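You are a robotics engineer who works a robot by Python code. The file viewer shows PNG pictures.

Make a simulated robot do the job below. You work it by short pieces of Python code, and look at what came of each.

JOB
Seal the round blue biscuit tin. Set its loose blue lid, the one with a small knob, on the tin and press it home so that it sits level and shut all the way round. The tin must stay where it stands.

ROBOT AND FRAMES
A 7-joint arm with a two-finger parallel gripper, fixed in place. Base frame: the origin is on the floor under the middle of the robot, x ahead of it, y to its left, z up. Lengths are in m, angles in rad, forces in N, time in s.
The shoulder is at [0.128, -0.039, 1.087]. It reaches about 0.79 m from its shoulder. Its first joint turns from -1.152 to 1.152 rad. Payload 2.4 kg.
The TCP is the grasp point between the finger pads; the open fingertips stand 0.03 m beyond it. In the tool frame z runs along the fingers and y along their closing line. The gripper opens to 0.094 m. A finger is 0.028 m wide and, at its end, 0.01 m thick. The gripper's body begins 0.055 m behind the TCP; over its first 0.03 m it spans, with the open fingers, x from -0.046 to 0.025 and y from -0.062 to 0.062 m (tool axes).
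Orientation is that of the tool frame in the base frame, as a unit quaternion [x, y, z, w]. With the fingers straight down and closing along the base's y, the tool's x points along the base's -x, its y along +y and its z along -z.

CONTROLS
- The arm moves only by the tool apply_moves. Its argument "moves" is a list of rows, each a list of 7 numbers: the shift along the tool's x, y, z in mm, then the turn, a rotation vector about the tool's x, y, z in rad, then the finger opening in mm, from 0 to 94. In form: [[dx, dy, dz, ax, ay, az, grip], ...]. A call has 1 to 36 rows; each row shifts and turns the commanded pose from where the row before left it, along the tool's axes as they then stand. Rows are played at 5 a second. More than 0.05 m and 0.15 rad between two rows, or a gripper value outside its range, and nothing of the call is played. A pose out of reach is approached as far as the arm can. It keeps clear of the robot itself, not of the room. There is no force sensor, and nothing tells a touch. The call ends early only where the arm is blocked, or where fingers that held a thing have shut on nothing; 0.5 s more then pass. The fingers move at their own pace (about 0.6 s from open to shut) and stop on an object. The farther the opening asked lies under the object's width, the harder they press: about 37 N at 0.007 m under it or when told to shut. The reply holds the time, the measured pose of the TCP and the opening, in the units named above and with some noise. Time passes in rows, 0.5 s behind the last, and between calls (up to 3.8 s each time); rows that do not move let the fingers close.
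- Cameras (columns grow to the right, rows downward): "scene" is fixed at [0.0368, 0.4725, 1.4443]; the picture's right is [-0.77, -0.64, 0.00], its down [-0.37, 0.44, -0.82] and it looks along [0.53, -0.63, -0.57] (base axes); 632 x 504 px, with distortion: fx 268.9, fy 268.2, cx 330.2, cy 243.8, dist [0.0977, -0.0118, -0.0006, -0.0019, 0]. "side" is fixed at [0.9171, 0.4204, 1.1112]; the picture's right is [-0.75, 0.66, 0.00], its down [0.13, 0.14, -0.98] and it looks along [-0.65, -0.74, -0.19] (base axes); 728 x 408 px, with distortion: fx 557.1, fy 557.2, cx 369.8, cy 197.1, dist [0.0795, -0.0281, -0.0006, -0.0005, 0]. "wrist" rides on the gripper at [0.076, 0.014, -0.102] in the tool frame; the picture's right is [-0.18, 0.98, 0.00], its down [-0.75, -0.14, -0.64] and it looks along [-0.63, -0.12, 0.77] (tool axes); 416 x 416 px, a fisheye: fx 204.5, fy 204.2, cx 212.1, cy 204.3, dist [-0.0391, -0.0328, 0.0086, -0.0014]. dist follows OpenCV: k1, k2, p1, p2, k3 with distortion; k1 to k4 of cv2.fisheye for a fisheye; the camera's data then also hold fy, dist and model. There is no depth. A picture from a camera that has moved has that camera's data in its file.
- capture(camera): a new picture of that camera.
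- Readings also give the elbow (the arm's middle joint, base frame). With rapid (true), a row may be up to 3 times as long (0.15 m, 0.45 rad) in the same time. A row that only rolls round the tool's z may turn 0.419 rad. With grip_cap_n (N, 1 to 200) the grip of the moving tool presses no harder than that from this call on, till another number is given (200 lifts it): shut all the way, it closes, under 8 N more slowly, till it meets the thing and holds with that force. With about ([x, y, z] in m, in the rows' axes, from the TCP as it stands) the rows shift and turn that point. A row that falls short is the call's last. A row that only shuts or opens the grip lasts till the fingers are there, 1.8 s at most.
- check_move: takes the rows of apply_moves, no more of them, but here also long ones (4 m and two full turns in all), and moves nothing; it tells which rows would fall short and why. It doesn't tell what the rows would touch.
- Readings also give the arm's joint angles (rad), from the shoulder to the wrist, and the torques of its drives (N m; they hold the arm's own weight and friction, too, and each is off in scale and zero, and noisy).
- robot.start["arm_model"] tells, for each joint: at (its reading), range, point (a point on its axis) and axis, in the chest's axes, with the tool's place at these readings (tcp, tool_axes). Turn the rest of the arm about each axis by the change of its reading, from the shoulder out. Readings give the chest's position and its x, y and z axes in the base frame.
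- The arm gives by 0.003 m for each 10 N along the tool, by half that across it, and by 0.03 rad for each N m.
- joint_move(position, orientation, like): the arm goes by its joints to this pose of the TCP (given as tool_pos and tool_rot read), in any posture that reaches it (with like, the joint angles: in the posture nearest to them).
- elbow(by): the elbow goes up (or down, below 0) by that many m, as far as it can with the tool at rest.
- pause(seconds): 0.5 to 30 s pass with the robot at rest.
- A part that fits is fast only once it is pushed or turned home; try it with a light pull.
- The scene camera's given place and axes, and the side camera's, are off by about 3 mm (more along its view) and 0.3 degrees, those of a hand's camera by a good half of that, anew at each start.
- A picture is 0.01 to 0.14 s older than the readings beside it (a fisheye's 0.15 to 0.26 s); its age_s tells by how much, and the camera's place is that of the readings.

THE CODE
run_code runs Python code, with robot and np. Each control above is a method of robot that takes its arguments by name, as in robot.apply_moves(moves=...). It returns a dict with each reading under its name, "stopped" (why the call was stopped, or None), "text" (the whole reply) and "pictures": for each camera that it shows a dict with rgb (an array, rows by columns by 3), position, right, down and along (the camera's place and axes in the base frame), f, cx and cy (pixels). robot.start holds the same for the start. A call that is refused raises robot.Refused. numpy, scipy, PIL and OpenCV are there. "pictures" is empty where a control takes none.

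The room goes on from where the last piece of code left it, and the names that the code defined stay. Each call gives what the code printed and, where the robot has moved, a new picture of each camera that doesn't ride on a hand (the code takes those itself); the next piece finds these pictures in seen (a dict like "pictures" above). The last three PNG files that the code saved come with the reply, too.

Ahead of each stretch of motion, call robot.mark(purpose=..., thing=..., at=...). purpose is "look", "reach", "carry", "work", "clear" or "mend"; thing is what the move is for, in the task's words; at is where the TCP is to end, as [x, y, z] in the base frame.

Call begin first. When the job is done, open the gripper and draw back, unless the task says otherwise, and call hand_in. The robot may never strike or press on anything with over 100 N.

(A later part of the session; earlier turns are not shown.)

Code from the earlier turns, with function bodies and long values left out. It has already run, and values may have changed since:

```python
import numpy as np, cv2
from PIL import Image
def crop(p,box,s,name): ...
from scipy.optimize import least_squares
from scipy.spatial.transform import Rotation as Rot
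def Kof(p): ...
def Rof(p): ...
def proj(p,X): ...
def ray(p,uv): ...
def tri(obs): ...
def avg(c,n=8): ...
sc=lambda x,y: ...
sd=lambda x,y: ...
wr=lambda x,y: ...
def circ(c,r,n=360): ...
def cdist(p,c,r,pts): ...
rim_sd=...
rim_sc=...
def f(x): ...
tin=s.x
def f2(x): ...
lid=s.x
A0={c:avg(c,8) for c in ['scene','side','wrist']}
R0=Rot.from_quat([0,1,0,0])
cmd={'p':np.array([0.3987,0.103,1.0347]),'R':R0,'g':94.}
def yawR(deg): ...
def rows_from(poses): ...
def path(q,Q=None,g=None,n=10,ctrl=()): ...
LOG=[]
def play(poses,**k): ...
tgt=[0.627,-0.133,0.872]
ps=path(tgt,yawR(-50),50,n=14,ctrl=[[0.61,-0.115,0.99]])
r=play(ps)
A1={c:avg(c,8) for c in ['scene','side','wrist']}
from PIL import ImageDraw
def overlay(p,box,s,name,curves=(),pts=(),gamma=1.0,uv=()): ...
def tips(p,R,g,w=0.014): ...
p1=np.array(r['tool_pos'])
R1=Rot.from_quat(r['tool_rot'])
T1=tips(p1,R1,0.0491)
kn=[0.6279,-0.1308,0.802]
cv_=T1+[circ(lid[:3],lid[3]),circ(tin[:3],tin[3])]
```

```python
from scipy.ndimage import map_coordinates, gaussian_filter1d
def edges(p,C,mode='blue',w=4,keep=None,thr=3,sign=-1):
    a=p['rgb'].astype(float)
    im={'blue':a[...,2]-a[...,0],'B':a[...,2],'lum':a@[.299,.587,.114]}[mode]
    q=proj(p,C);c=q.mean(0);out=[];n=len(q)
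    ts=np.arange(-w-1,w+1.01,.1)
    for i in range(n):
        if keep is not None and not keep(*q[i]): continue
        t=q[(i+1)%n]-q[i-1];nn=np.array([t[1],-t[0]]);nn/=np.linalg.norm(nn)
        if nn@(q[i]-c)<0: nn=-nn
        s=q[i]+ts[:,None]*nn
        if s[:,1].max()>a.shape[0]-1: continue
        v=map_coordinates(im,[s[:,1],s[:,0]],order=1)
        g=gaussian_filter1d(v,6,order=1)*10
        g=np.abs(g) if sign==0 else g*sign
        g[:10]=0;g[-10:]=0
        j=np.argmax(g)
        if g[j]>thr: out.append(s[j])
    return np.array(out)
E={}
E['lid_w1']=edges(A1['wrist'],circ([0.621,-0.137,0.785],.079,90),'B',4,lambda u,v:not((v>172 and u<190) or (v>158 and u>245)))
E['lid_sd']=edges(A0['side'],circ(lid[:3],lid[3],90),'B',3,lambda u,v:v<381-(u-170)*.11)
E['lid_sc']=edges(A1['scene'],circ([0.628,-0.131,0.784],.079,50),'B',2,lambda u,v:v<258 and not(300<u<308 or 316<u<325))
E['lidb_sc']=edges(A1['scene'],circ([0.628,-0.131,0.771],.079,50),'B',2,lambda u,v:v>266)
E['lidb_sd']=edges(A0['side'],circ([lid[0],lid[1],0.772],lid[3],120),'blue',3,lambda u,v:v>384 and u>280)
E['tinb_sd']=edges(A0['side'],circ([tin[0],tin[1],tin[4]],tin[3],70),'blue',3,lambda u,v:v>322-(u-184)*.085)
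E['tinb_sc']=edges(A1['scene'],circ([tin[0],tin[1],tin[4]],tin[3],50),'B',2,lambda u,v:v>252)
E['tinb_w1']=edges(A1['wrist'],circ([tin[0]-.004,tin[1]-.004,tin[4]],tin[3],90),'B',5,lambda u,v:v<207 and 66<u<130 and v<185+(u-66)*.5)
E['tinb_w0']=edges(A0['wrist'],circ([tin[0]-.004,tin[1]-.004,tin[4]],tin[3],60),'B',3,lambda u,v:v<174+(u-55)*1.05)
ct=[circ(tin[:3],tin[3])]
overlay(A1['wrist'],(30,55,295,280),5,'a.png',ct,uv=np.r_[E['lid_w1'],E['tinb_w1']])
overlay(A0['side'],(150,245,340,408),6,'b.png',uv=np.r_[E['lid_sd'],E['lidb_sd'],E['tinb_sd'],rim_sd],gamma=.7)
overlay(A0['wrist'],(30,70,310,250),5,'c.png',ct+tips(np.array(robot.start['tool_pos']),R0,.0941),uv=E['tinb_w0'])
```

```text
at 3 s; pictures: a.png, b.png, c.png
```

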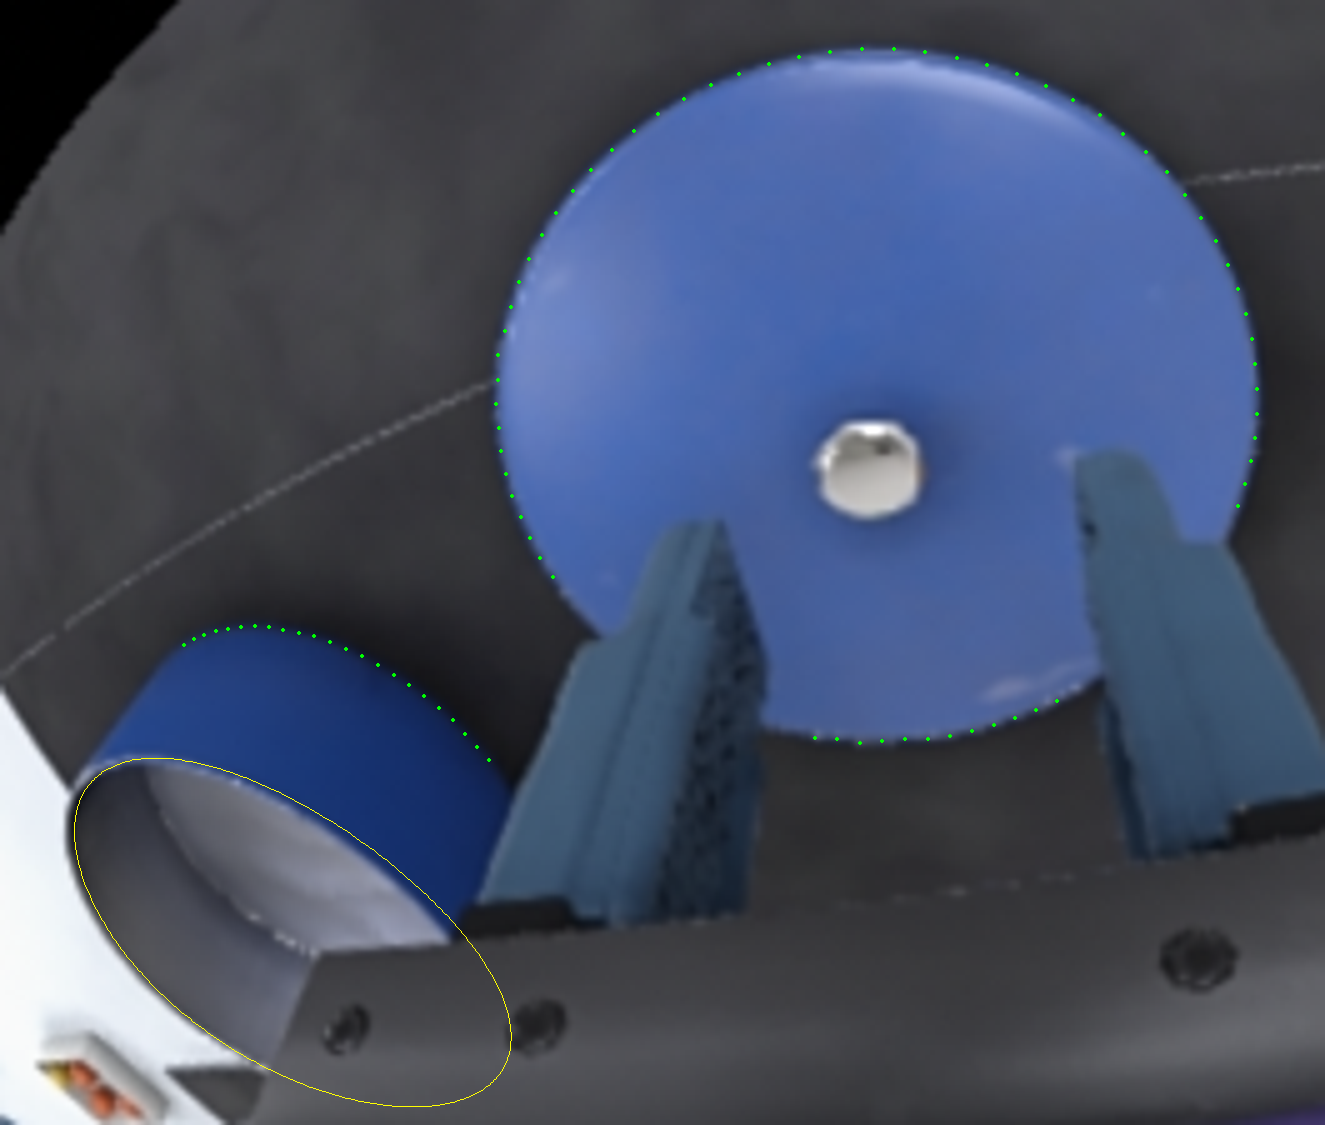

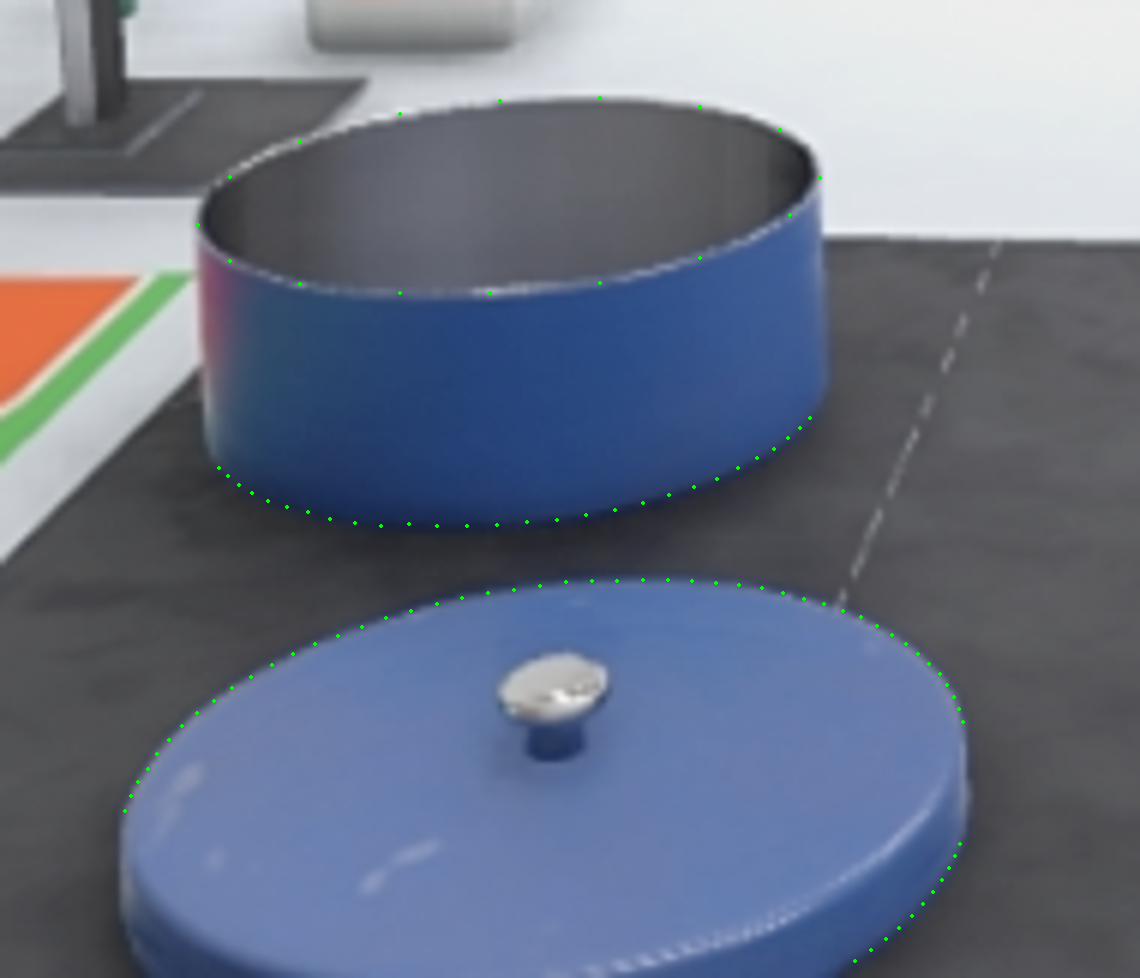

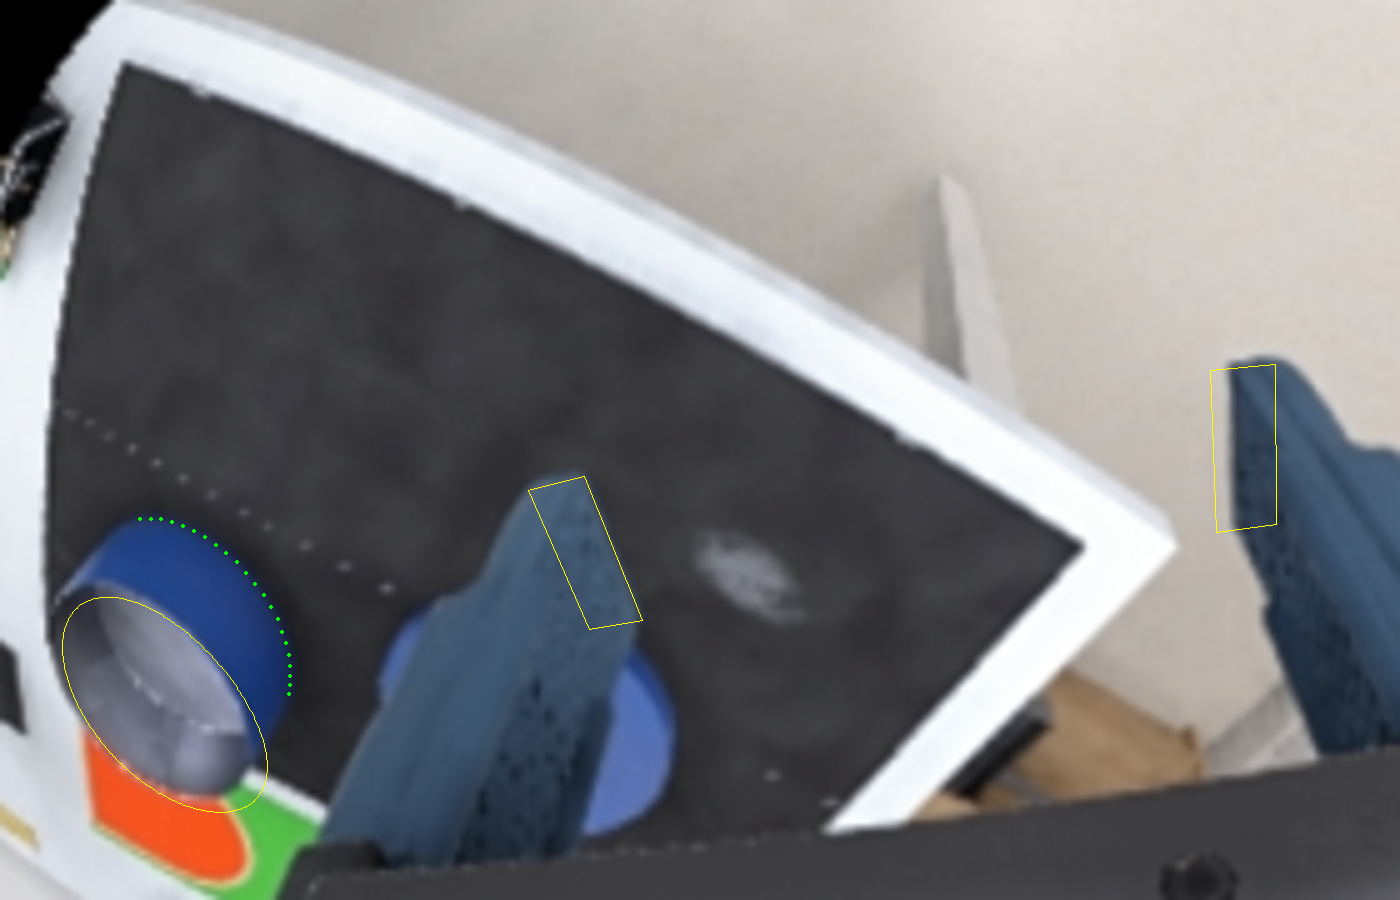

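```python
def px(box,s): return lambda L:np.array([(box[0]+(x+.5)/s-.5,box[1]+(y+.5)/s-.5) for x,y in L])
w1=px((30,55),5);w0=px((30,70),5);w1z=px((120,55),7);sd1=px((200,290),12);sc1=px((285,220),11);sd0=px((470,60),6);sc0=px((260,190),7);w0z=px((20,140),6)
E['rim_w1']=w1([(68,830),(80,785),(110,766),(150,762),(200,770),(240,783),(300,813),(350,846),(400,887),(440,928),(80,890),(120,955),(170,1008),(230,1052)])
E['rim_w0']=w0z([(135,298),(175,280),(230,296),(285,338),(330,392),(358,460),(355,505),(320,534),(270,532),(210,499),(160,437),(124,350)])
E['rim_sd']=np.array(rim_sd);E['rim_sc']=np.array(rim_sc)
Mp=np.array([0.076,0.0145,-0.1025]); MR=Rof(A0['wrist'])@R0.as_matrix()
MR1=Rof(A1['wrist'])@R1.as_matrix(); print(MR.round(4),MR1.round(4))
MR=Rot.from_matrix([MR,MR1]).mean().as_matrix()
poses=[(np.array([0.3987,0.103,1.0347]),R0,.094),((p1+cmd['p'])/2,yawR(-50),.0495)]
def adj(p,d):
    q=dict(p);q['position']=p['position']+d[:3];M=Rot.from_rotvec(d[3:6]).apply(Rof(p));q['right'],q['down'],q['along']=M;return q
def wcam(p,R,d):
    q=dict(A0['wrist']);q['position']=p+R.apply(Mp+d[:3]);M=R.apply(Rot.from_rotvec(d[3:6]).apply(MR));q['right'],q['down'],q['along']=M;return q
def cdist(p,c,r,pts,C=None):
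    q=proj(p,circ(c,r,360) if C is None else C);pts=np.asarray(pts);n=len(q)
    i=((pts[:,None]-q[None])**2).sum(2).argmin(1);t=q[(i+1)%n]-q[i-1];t/=np.linalg.norm(t,axis=1)[:,None]
    d=pts-q[i];return d[:,0]*t[:,1]-d[:,1]*t[:,0]
V={'sc':np.zeros(6),'sd':np.zeros(6),'w':np.zeros(6),'t0':np.zeros(6),'t1':np.zeros(6),'lid':np.array([.622,-.137,.785,.079,.801]),'tin':tin[:4].copy(),'tab':np.array([.77]),'mat':np.array([.218,-.214,.58,.15,.785,-.08]),'fin':np.array([.013,0,.03])}
def pack(V): return np.concatenate(list(V.values()))
def unpack(x,V):
    o={};i=0
    for k,v in V.items(): o[k]=x[i:i+len(v)];i+=len(v)
    return o
def res1(v):
    S=adj(A0['scene'],v['sc']);D=adj(A0['side'],v['sd'])
    TP=[(p+v['t%d'%i][:3],Rot.from_rotvec(v['t%d'%i][3:])*R,g) for i,(p,R,g) in enumerate(poses)]
    W=[wcam(p,R,v['w']) for p,R,g in TP]
    o={};sg=np.r_[[.004]*3,[.0052]*3]
    o['pri']=np.r_[v['sc']/sg,v['sd']/sg,v['w']/sg*2,np.concatenate([v['t%d'%i]/np.r_[[.0006]*3,[.002]*3] for i in range(len(poses))]),(v['fin']-[.0135,0,.03])/[.001,.001,.0005]]
    L=v['lid'];T=v['tin'];z=v['tab'][0]
    for k,c,s in [('lid_w1',W[1],.7),('lid_sd',D,.7),('lid_sc',S,.7)]: o[k]=cdist(c,L[:3]-[0,0,.0005],L[3]-.0005,E[k])/s
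    for k,c,s in [('lidb_sd',D,.7),('lidb_sc',S,.7)]: o[k]=cdist(c,[L[0],L[1],z],L[3],E[k])/s
    for k,c in [('sd',D),('sc',S),('w0',W[0]),('w1',W[1])]:
        o['tinb_'+k]=cdist(c,[T[0],T[1],z+.0005],T[3],E['tinb_'+k])/1.
        o['rim_'+k]=cdist(c,T[:3],T[3],E['rim_'+k])/.6
    K=[L[0],L[1],L[4]]
    o['knob']=np.r_[proj(W[1],K)-w1z([(590,655)]),proj(D,K)-sd1([(507,838)]),proj(S,K)-sc1([(324,406)])].ravel()/.4
    o['stem']=(proj(D,L[:3])-sd1([(510,950)])).ravel()/.6
    m=np.c_[v['mat'].reshape(-1,2),[z]*3]
    o['mat']=np.r_[proj(S,m)-sc0([(1117,776),(28,854),(93,367)]),proj(W[0],m[:2])-w0([(123,61),(1086,546)]),proj(D,m[0])-[428,286.7],proj(W[1],m[2])-[1019/3-.33,630/3-.33]].ravel()/.6
    a,b,c=v['fin']
    F=lambda i,L:TP[i][0]+TP[i][1].apply([[sx*a,sy*(TP[i][2]/2+b+e),c] for sx,sy,e in L])
    o['fw0']=(proj(W[0],F(0,[(1,-1,0),(-1,-1,0),(1,1,0),(-1,1,0)]))-w0([(582,470),(640,617),(1229,363),(1234,526)])).ravel()/.7
    o['fw1']=(proj(W[1],F(1,[(1,-1,0),(-1,-1,0),(1,1,0)]))-w1z([(381,728),(449,940),(874,638)])).ravel()/.7
    o['fsd']=np.r_[proj(D,F(1,[(1,-1,0)]))-sd1([(722,333)]),proj(D,F(0,[(1,-1,0),(-1,-1,0),(-1,1,0)]))-sd0([(233,746),(143,759),(638,833)])].ravel()/.5
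    o['fsc']=np.r_[(proj(S,F(1,[(0,1,.005),(0,-1,.005)]))-sc1([(210,310),(385,310)]))[:,0],(proj(S,F(0,[(1,1,0),(1,-1,0)]))-sc0([(297,655),(478,515)])).ravel()]/.6
    return o
def solve(res,V):
    s=least_squares(lambda x:np.concatenate(list(res(unpack(x,V)).values())),pack(V),x_scale=.001,loss='soft_l1',f_scale=1.5)
    v=unpack(s.x,V);sdv=unpack(np.sqrt(np.diag(np.linalg.inv(s.jac.T@s.jac))),V)
    for k in v: print(k,(v[k]*1000).round(1),'+-',(sdv[k]*1000).round(1))
    for k,e in res(v).items(): print(k,round(float(np.sqrt(np.mean(e**2))),2),e.round(1) if len(e)<15 and k[0] in 'fkms' else '')
    return v
V=solve(res1,V)
print('knob in tool',yawR(-50).inv().apply(V['lid'][[0,1,4]]-poses[1][0]-V['t1'][:3]))
```

```text
[[-0.1846  0.9828  0.001 ]
 [-0.7534 -0.1409 -0.6423]
 [-0.631  -0.1194  0.7665]] [[-0.1826  0.9832 -0.0022]
 [-0.754  -0.1414 -0.6415]
 [-0.6311 -0.1154  0.7671]]
sc [-2.7 -0.8  1.8 -4.9 10.5 -1. ] +- [2.8 2.4 3.  2.6 3.3 2.6]
sd [-1.1 -1.3 -1.8  1.2  2.2 -0. ] +- [2.1 1.5 1.4 1.6 2.  2.8]
w [-2.4 -0.9  2.  -0.9 -1.6  1. ] +- [0.5 0.4 0.8 1.8 2.3 2. ]
t0 [ 0.1 -0.   0.2 -0.2 -0.7  0.7] +- [0.6 0.5 0.5 1.6 1.9 1.8]
t1 [-0.   0.1 -0.2  0.6 -1.2 -1. ] +- [0.6 0.6 0.5 1.8 2.  1.9]
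lid [ 621.6 -140.4  781.4   79.7  796. ] +- [0.7 0.7 1.  0.3 1.1]
tin [ 522.7 -339.3  824.4   76.8] +- [0.8 1.3 1.  0.4]
tab [766.2] +- [1.1]
mat [ 213.4 -219.6  573.1  148.4  858.2 -128.7] +- [1.7 1.8 1.8 1.5 2.2 1.4]
fin [14.   0.8 29.9] +- [0.2 0.2 0.5]
pri 0.6 
lid_w1 0.3 
lid_sd 0.16 
lid_sc 0.24 
lidb_sd 0.25 
lidb_sc 1.89 
tinb_sd 0.15 
rim_sd 0.3 
tinb_sc 0.29 
rim_sc 0.73 
tinb_w0 0.21 
rim_w0 0.71 
tinb_w1 0.17 
rim_w1 0.47 
knob 0.67 [-0.5 -1.1  0.6 -0.3  0.2 -0.9]
stem 2.49 [0.6 3.5]
mat 0.59 [-0.6  0.1  0.7 -1.2  0.5 -0.9  0.1 -0.4  0.8 -0.1 -0.2 -0.8  0.2 -0.2]
fw0 0.29 [-0.1  0.7  0.2  0.1 -0.2 -0.1 -0.3  0.1]
fw1 0.49 [-0.6 -0.9 -0.3 -0.2  0.3  0.2]
fsd 0.61 [-0.8  0.5  0.4 -1.   0.3  0.1 -0.1  0.8]
fsc 0.46 [ 0.1  0.1 -0.4 -1.   0.2  0.1]
knob in tool [-0.00222163 -0.00826148  0.07541294]
at 3 s; pictures: none, as the robot has not moved
```

```python
tgt=[0.6219,-0.1400,0.8155]
robot.mark(purpose='reach',thing='knob of the blue lid',at=tgt)
ps=path(tgt,None,38,n=6,ctrl=[[0.6219,-0.140,0.85]])
ps.append((ps[-1][0],ps[-1][1],0.))
r2=play(ps)
A2={c:avg(c,6) for c in ['scene','side','wrist']}
crop(A2['wrist'],(60,50,360,290),4,'a.png')
overlay(A2['side'],(160,300,330,408),7,'b.png',gamma=.7)
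```

```text
clock: 5.4
tool_pos: [0.6201, -0.1395, 0.8151]
tool_rot: [0.423, 0.906, 0.0, -0.002]
opening: 0.0194
joint angles: [0.372, -0.19, 1.297, 1.005, 0.002, 0.841, 0.688]
joint torques: [-0.08, -0.13, -7.72, -2.39, 0.08, -0.06, -0.03]
elbow: [0.4071, -0.1001, 1.173]
joints allow a turn about the tool's z of: [2.443, -3.665]
chest position: [0.0008, -0.0007, 1.1197]
chest axes: [[1.0, 0.0, 0.0], [0.0, 1.0, 0.0], [0.0, 0.0, 1.0]]
stopped None err mm [-1.8  0.5 -0.4] rot [ 0.0017  0.0036 -0.001 ]
at 5 s; pictures: scene, side, a.png, b.png
```

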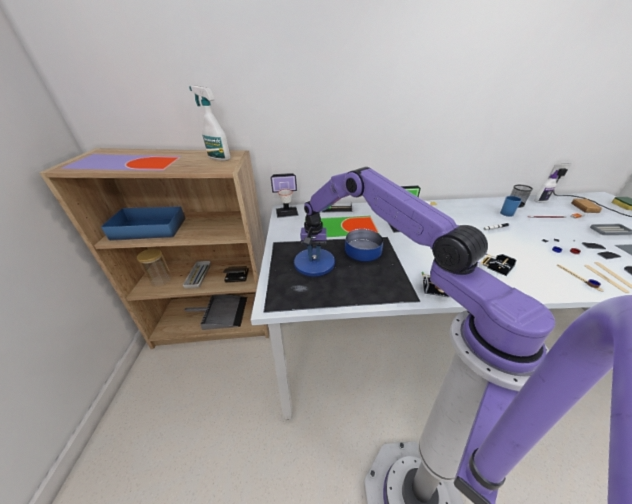

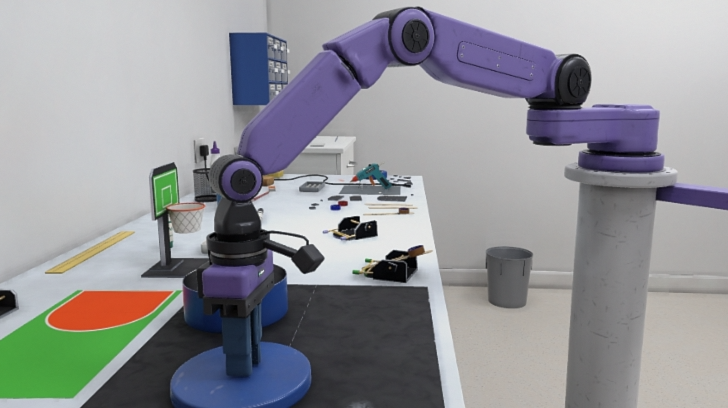

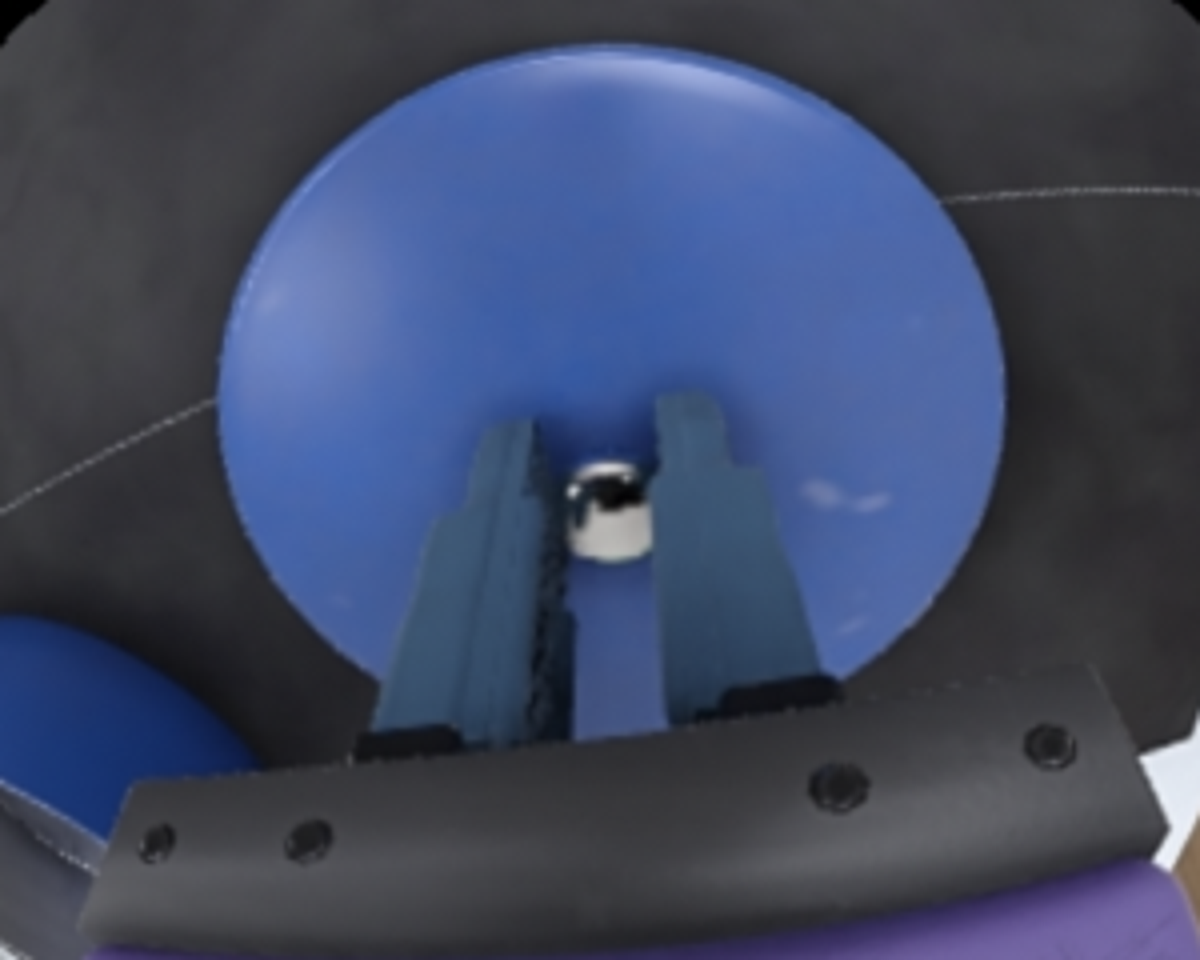

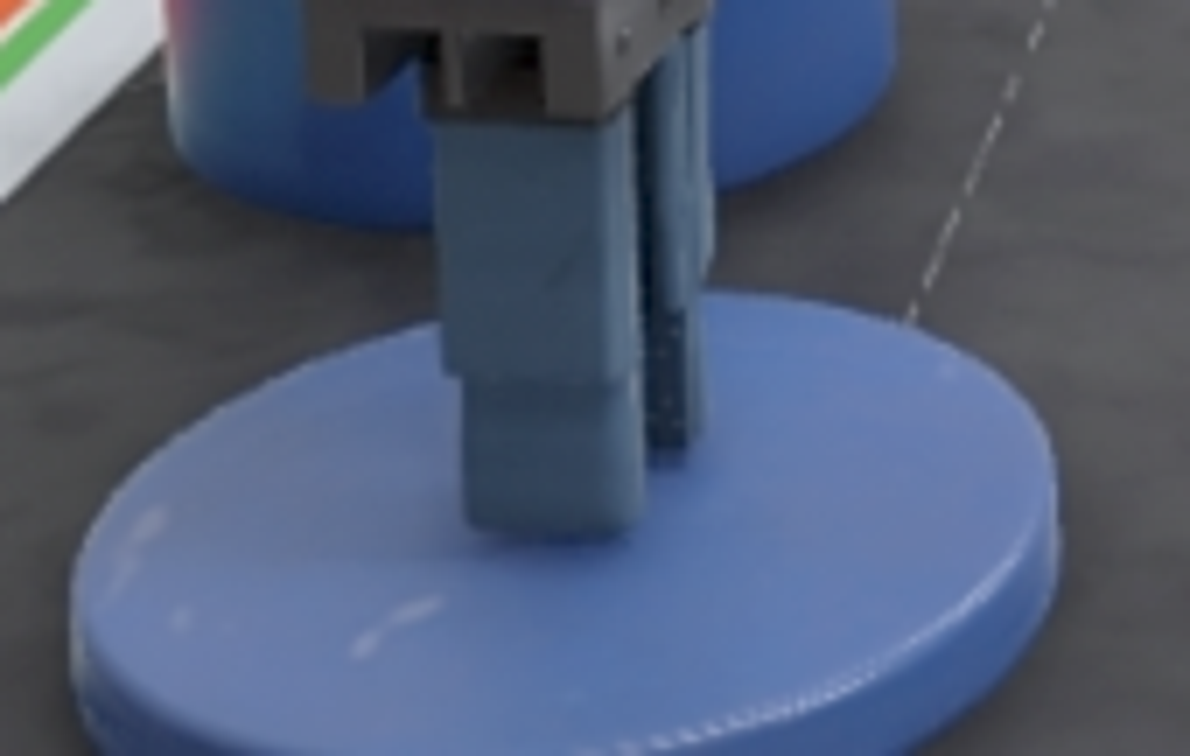

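```python
tgt=[0.5230,-0.3390,0.888]
ps=path(tgt,n=16,ctrl=[[0.6219,-0.140,0.925],[0.60,-0.185,0.93],[0.523,-0.339,0.935]])
for q,_,_ in ps: print(q.round(3),round(np.linalg.norm(q[:2]-V['tin'][:2])-.157,3),round(q[2]-.8735,3))
robot.mark(purpose='carry',thing='blue lid',at=tgt)
r3=play(ps)
A3={c:avg(c,8) for c in ['scene','side','wrist']}
crop(A3['wrist'],(0,0,416,416),3,'a.png')
overlay(A3['side'],(165,220,305,345),8,'b.png',gamma=.7)
overlay(A3['scene'],(330,205,400,270),14,'c.png',gamma=.7)
```

```text
[ 0.622 -0.14   0.82 ] 0.066 -0.053
[ 0.622 -0.141  0.833] 0.065 -0.04
[ 0.621 -0.142  0.851] 0.063 -0.023
[ 0.618 -0.147  0.87 ] 0.057 -0.003
[ 0.614 -0.157  0.888] 0.047 0.015
[ 0.606 -0.172  0.903] 0.03 0.029
[ 0.596 -0.193  0.914] 0.007 0.04
[ 0.583 -0.219  0.92 ] -0.023 0.047
[ 0.568 -0.248  0.923] -0.055 0.049
[ 0.554 -0.277  0.921] -0.087 0.048
[ 0.542 -0.301  0.917] -0.115 0.043
[ 0.532 -0.32   0.91 ] -0.136 0.037
[ 0.527 -0.332  0.903] -0.149 0.029
[ 0.524 -0.337  0.896] -0.155 0.022
[ 0.523 -0.339  0.89 ] -0.156 0.017
[ 0.523 -0.339  0.888] -0.157 0.014
clock: 8.9
tool_pos: [0.5222, -0.3399, 0.8874]
tool_rot: [0.423, 0.906, 0.0, -0.002]
opening: 0.0194
joint angles: [0.691, -0.147, 1.066, 1.201, 0.002, 0.88, 0.326]
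joint torques: [-0.23, 0.04, -7.68, -2.61, -0.04, -0.02, 0.0]
elbow: [0.3309, -0.2229, 1.2373]
joints allow a turn about the tool's z of: [2.793, -3.316]
chest position: [0.0008, -0.0007, 1.1197]
chest axes: [[1.0, 0.0, 0.0], [0.0, 1.0, 0.0], [0.0, 0.0, 1.0]]
stopped None err mm [-0.8 -0.9 -0.6] rot [ 0.0017  0.0036 -0.001 ]
at 9 s; pictures: scene, side, a.png, b.png, c.png
```

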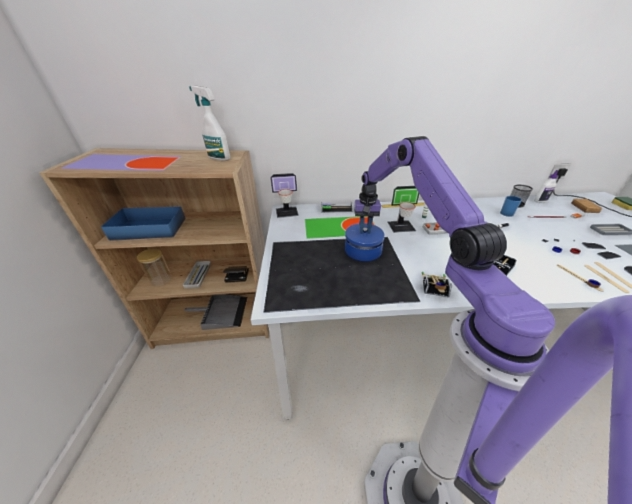

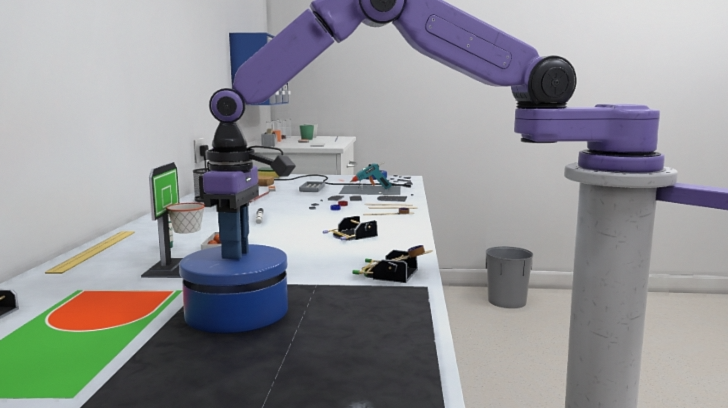

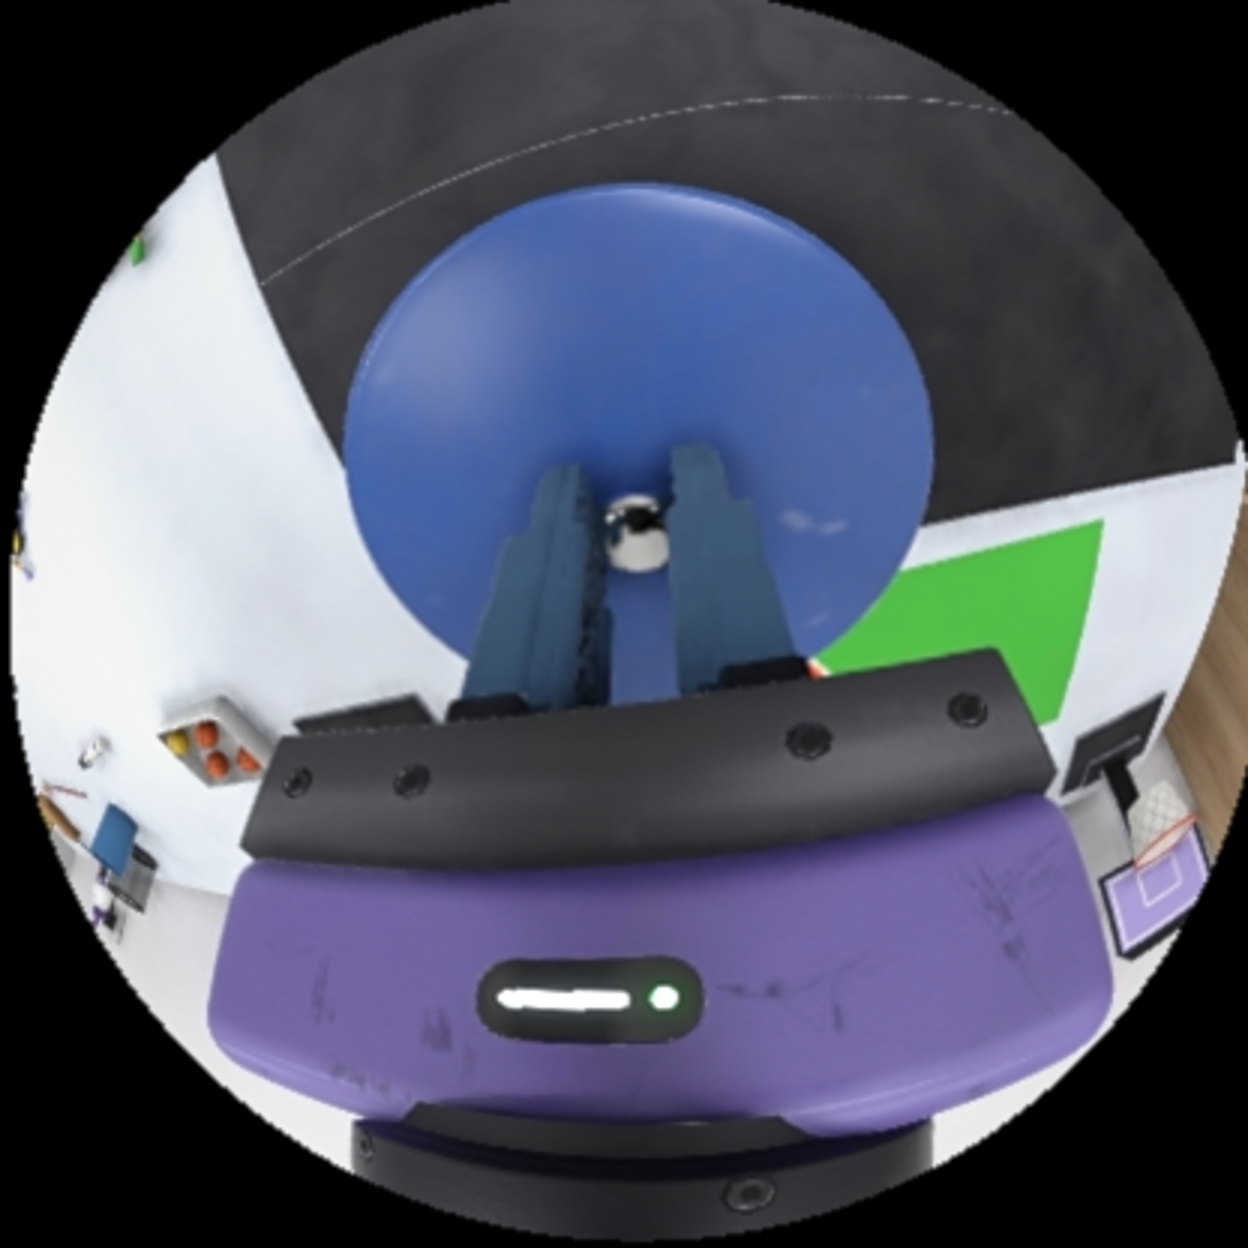

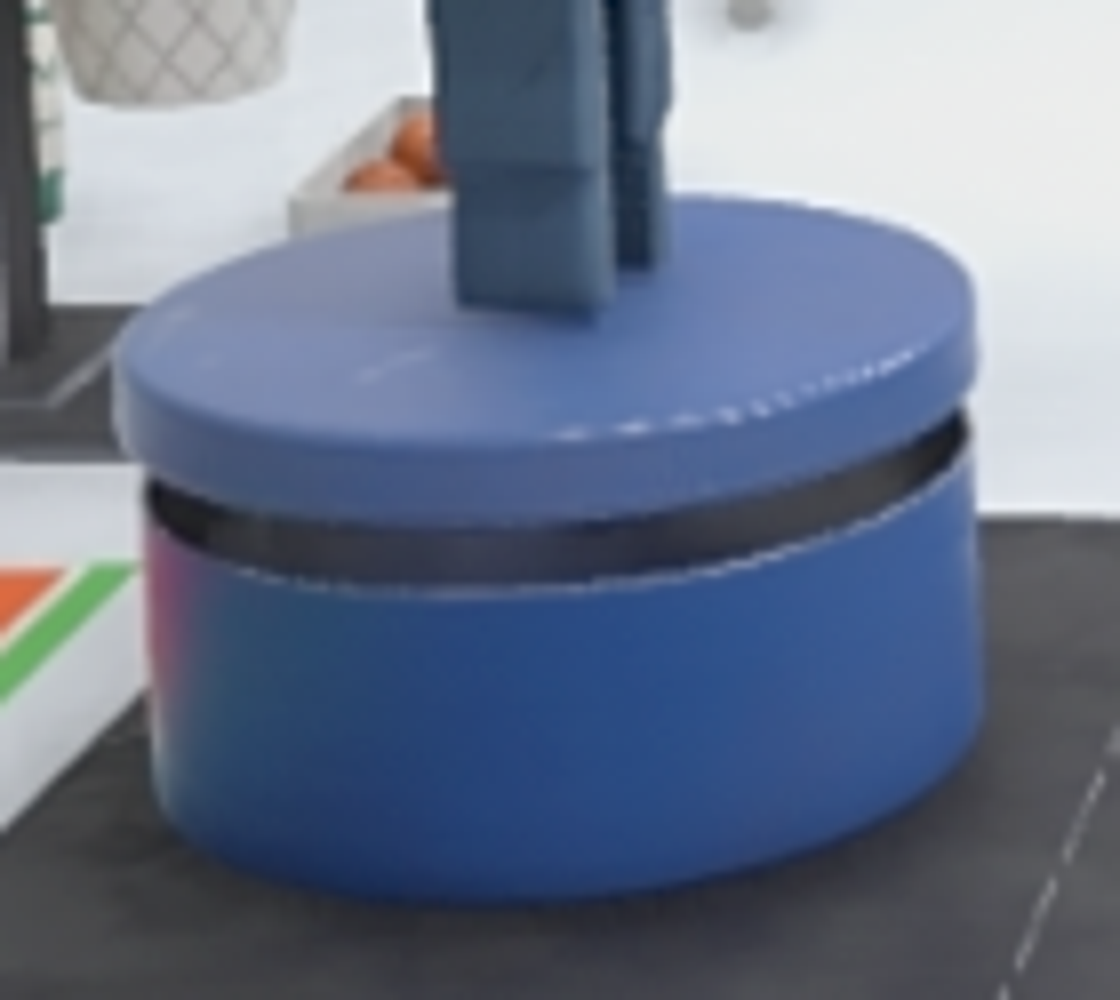

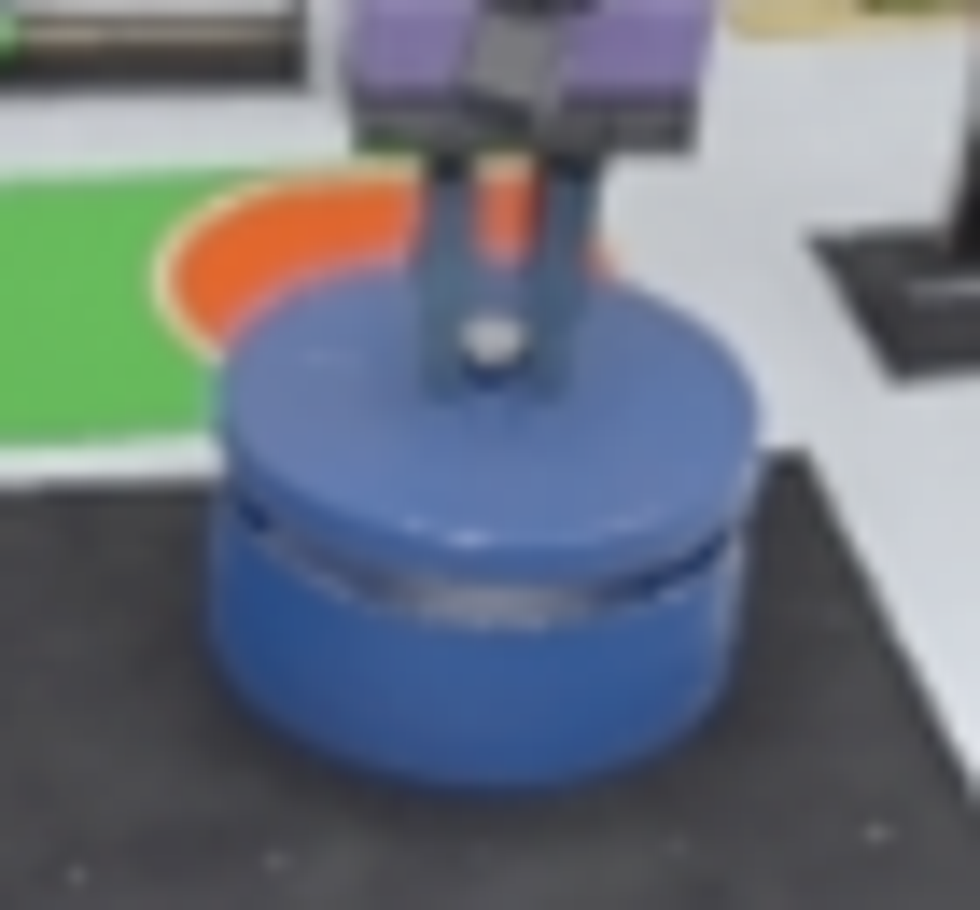

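```python
S3=adj(A3['scene'],V['sc']);D3=adj(A3['side'],V['sd'])
p2=(np.array(r2['tool_pos'])+[0.6219,-0.1400,0.8155])/2;p3=(np.array(r3['tool_pos'])+cmd['p'])/2
R2=Rot.from_quat(r2['tool_rot']);R3=Rot.from_quat(r3['tool_rot'])
for A in (A0,A1,A2,A3):
    Rm=Rot.from_matrix(Rof(A['wrist']).T@MR);print('from cam',A['wrist']['position']-Rm.apply(Mp),(Rm*yawR(-50).inv()).as_rotvec().round(4))
poses=poses[:2]+[(p2,R2,.0194),(p3,R3,.0194)]
W2=wcam(p2,R2,V['w']);W2['rgb']=A2['wrist']['rgb'];W3=wcam(p3,R3,V['w']);W3['rgb']=A3['wrist']['rgb']
L=V['lid'];c3=L[:3]+p3-p2;h=L[2]-V['tab'][0]
kw=lambda u,v:v<212
E['lid_w2']=edges(W2,circ(L[:3],L[3],90),'blue',4,kw)
E['lid_w3']=edges(W3,circ(c3,L[3],90),'blue',4,kw)
E['l3_sd']=edges(D3,circ(c3,L[3],70),'lum',2,lambda u,v:v<265.5-(u-180)*.075 and (u>252 or 190<u<201 or 205<u<218),sign=0)
E['l3b_sd']=edges(D3,circ(c3-[0,0,h],L[3],60),'lum',2,lambda u,v:v>278-(u-180)*.075)
E['l3_sc']=edges(S3,circ(c3,L[3],50),'blue',2,lambda u,v:v<233 and (u>375 or u<357))
E['l3b_sc']=edges(S3,circ(c3-[0,0,h],L[3],40),'blue',1.5,lambda u,v:v>241)
E['rimfar_sd']=edges(adj(A0['side'],V['sd']),circ(V['tin'][:3],V['tin'][3],60),'lum',2,lambda u,v:v<275 and u>225,sign=1)
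cs=[circ(c3,L[3]),circ(c3-[0,0,h],L[3]),circ(V['tin'][:3],V['tin'][3]),circ([*V['tin'][:2],V['tab'][0]],V['tin'][3])]
overlay(D3,(165,220,305,345),9,'b.png',cs,gamma=.7,uv=np.r_[E['l3_sd'],E['l3b_sd']])
overlay(S3,(330,205,400,270),14,'c.png',cs,[c3+[0,0,L[4]-L[2]]],gamma=.7,uv=np.r_[E['l3_sc'],E['l3b_sc']])
overlay(W3,(60,40,360,260),4,'a.png',cs[:1],uv=E['lid_w3'])
sd3=px((165,220),8);sc3=px((330,205),14);w3=px((0,0),3)
def tcirc(c,tilt,dz,r): return c+Rot.from_rotvec([*tilt,0]).apply(circ([0,0,dz],r))
def res2(v):
    o=res1(v);o.pop('stem');o['lidb_sc']*=.3
    S=adj(A0['scene'],v['sc']);D=adj(A0['side'],v['sd'])
    TP=[(p+v['t%d'%i][:3],Rot.from_rotvec(v['t%d'%i][3:])*R,g) for i,(p,R,g) in enumerate(poses)]
    W=[wcam(p,R,v['w']) for p,R,g in TP]
    L=v['lid'];h=L[2]-v['tab'][0];c=v['l3'][:3];t=v['l3'][3:]
    top=tcirc(c,t,-.0005,L[3]-.0005);bot=tcirc(c,t,-h,L[3])
    o['lid_w2']=cdist(W[2],L[:3]+[*v['l2'],-.0005],L[3]-.0005,E['lid_w2'])/.7
    o['l2']=v['l2']/.0005
    for k,cam,C,s in [('lid_w3',W[3],top,.7),('l3_sd',D,top,.6),('l3b_sd',D,bot,.6),('l3_sc',S,top,.8),('l3b_sc',S,bot,.8)]: o[k]=cdist(cam,0,0,E[k],C)/s
    o['rimfar']=cdist(D,v['tin'][:3],v['tin'][3],E['rimfar_sd'])/.6
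    K=c+Rot.from_rotvec([*t,0]).apply([0,0,L[4]-L[2]])
    o['k3']=np.r_[proj(S,K)-sc3([(493,343)]),proj(W[3],K)-w3([(640,532)])].ravel()/.5
    return o
V.update(t2=np.zeros(6),t3=np.zeros(6),l2=np.zeros(2),l3=np.r_[c3,0,0])
V=solve(res2,V)
print('lid - tin',(V['l3'][:3]-V['tin'][:3])*1000)
```

```text
from cam [0.39910146 0.10304857 1.03423697] [-1.600e-03  6.000e-04  8.716e-01]
from cam [ 0.62698562 -0.13212608  0.87233797] [0.002  0.0007 0.0001]
from cam [ 0.62142684 -0.13962192  0.81534062] [ 0.0023  0.0028 -0.0005]
from cam [ 0.52230892 -0.33886325  0.88773422] [0.0012 0.0023 0.0015]
sc [-1.7 -1.6 -0.1 -3.4  7.3 -4.1] +- [2.6 2.2 2.7 2.4 3.  2.4]
sd [-1.  -1.2 -1.3  2.7  1.8 -0.1] +- [1.9 1.3 1.3 1.4 1.7 2.3]
w [-2.3 -1.1  1.8 -2.  -1.6  1.3] +- [0.5 0.4 0.8 1.7 2.2 1.9]
t0 [ 0.   0.1  0.1  0.2 -0.9  0.4] +- [0.5 0.5 0.5 1.5 1.9 1.7]
t1 [-0.2  0.1 -0.7  1.1 -1.  -0.9] +- [0.4 0.4 0.4 1.9 1.9 1.9]
lid [ 621.5 -140.4  780.5   79.9  795.7] +- [0.5 0.6 0.9 0.3 1. ]
tin [ 522.5 -339.3  823.7   76.8] +- [0.7 1.  0.9 0.3]
tab [765.4] +- [0.9]
mat [ 213.6 -219.   573.9  148.3  858.8 -128.9] +- [1.5 1.6 1.7 1.4 2.  1.3]
fin [14.   0.9 29.9] +- [0.2 0.2 0.5]
t2 [-0.   0.   0.2  0.3 -0.2 -0. ] +- [0.5 0.5 0.4 1.9 1.9 2. ]
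t3 [ 0.3 -0.2  0.3 -0.4 -0.2 -0. ] +- [0.5 0.6 0.5 2.  1.9 2. ]
l2 [ 0. -0.] +- [0.4 0.4]
l3 [ 5.236e+02 -3.404e+02  8.527e+02 -8.000e-01  2.700e+00] +- [0.6 0.7 0.9 3.8 3.4]
pri 0.52 
lid_w1 0.29 
lid_sd 0.16 
lid_sc 0.2 
lidb_sd 0.06 
lidb_sc 0.68 
tinb_sd 0.17 
rim_sd 0.29 
tinb_sc 0.25 
rim_sc 0.67 
tinb_w0 0.21 
rim_w0 0.7 
tinb_w1 0.2 
rim_w1 0.43 
knob 0.62 [-0.5 -0.6  0.5 -1.1  0.1 -0.4]
mat 0.32 [-0.2  0.   0.6 -0.3  0.1 -0.2  0.3 -0.3  0.5  0.1 -0.2 -0.6  0.1 -0.1]
fw0 0.31 [-0.   0.7  0.2  0.1 -0.3 -0.1 -0.4 -0. ]
fw1 0.47 [-0.6 -0.9 -0.2 -0.3  0.3  0.1]
fsd 0.62 [-0.8  0.3  0.3 -1.2  0.2 -0.  -0.2  0.9]
fsc 0.34 [-0.1 -0.  -0.4 -0.7  0.2  0.2]
lid_w2 0.14 
l2 0.05 
lid_w3 0.21 
l3_sd 0.86 
l3b_sd 0.35 
l3_sc 0.41 
l3b_sc 0.61 
rimfar 0.23 
k3 0.75 [-0.5 -0.  -0.7 -1.3]
lid - tin [ 1.09226465 -1.09199999 29.06058085]
at 9 s; pictures: b.png, c.png, a.png
```

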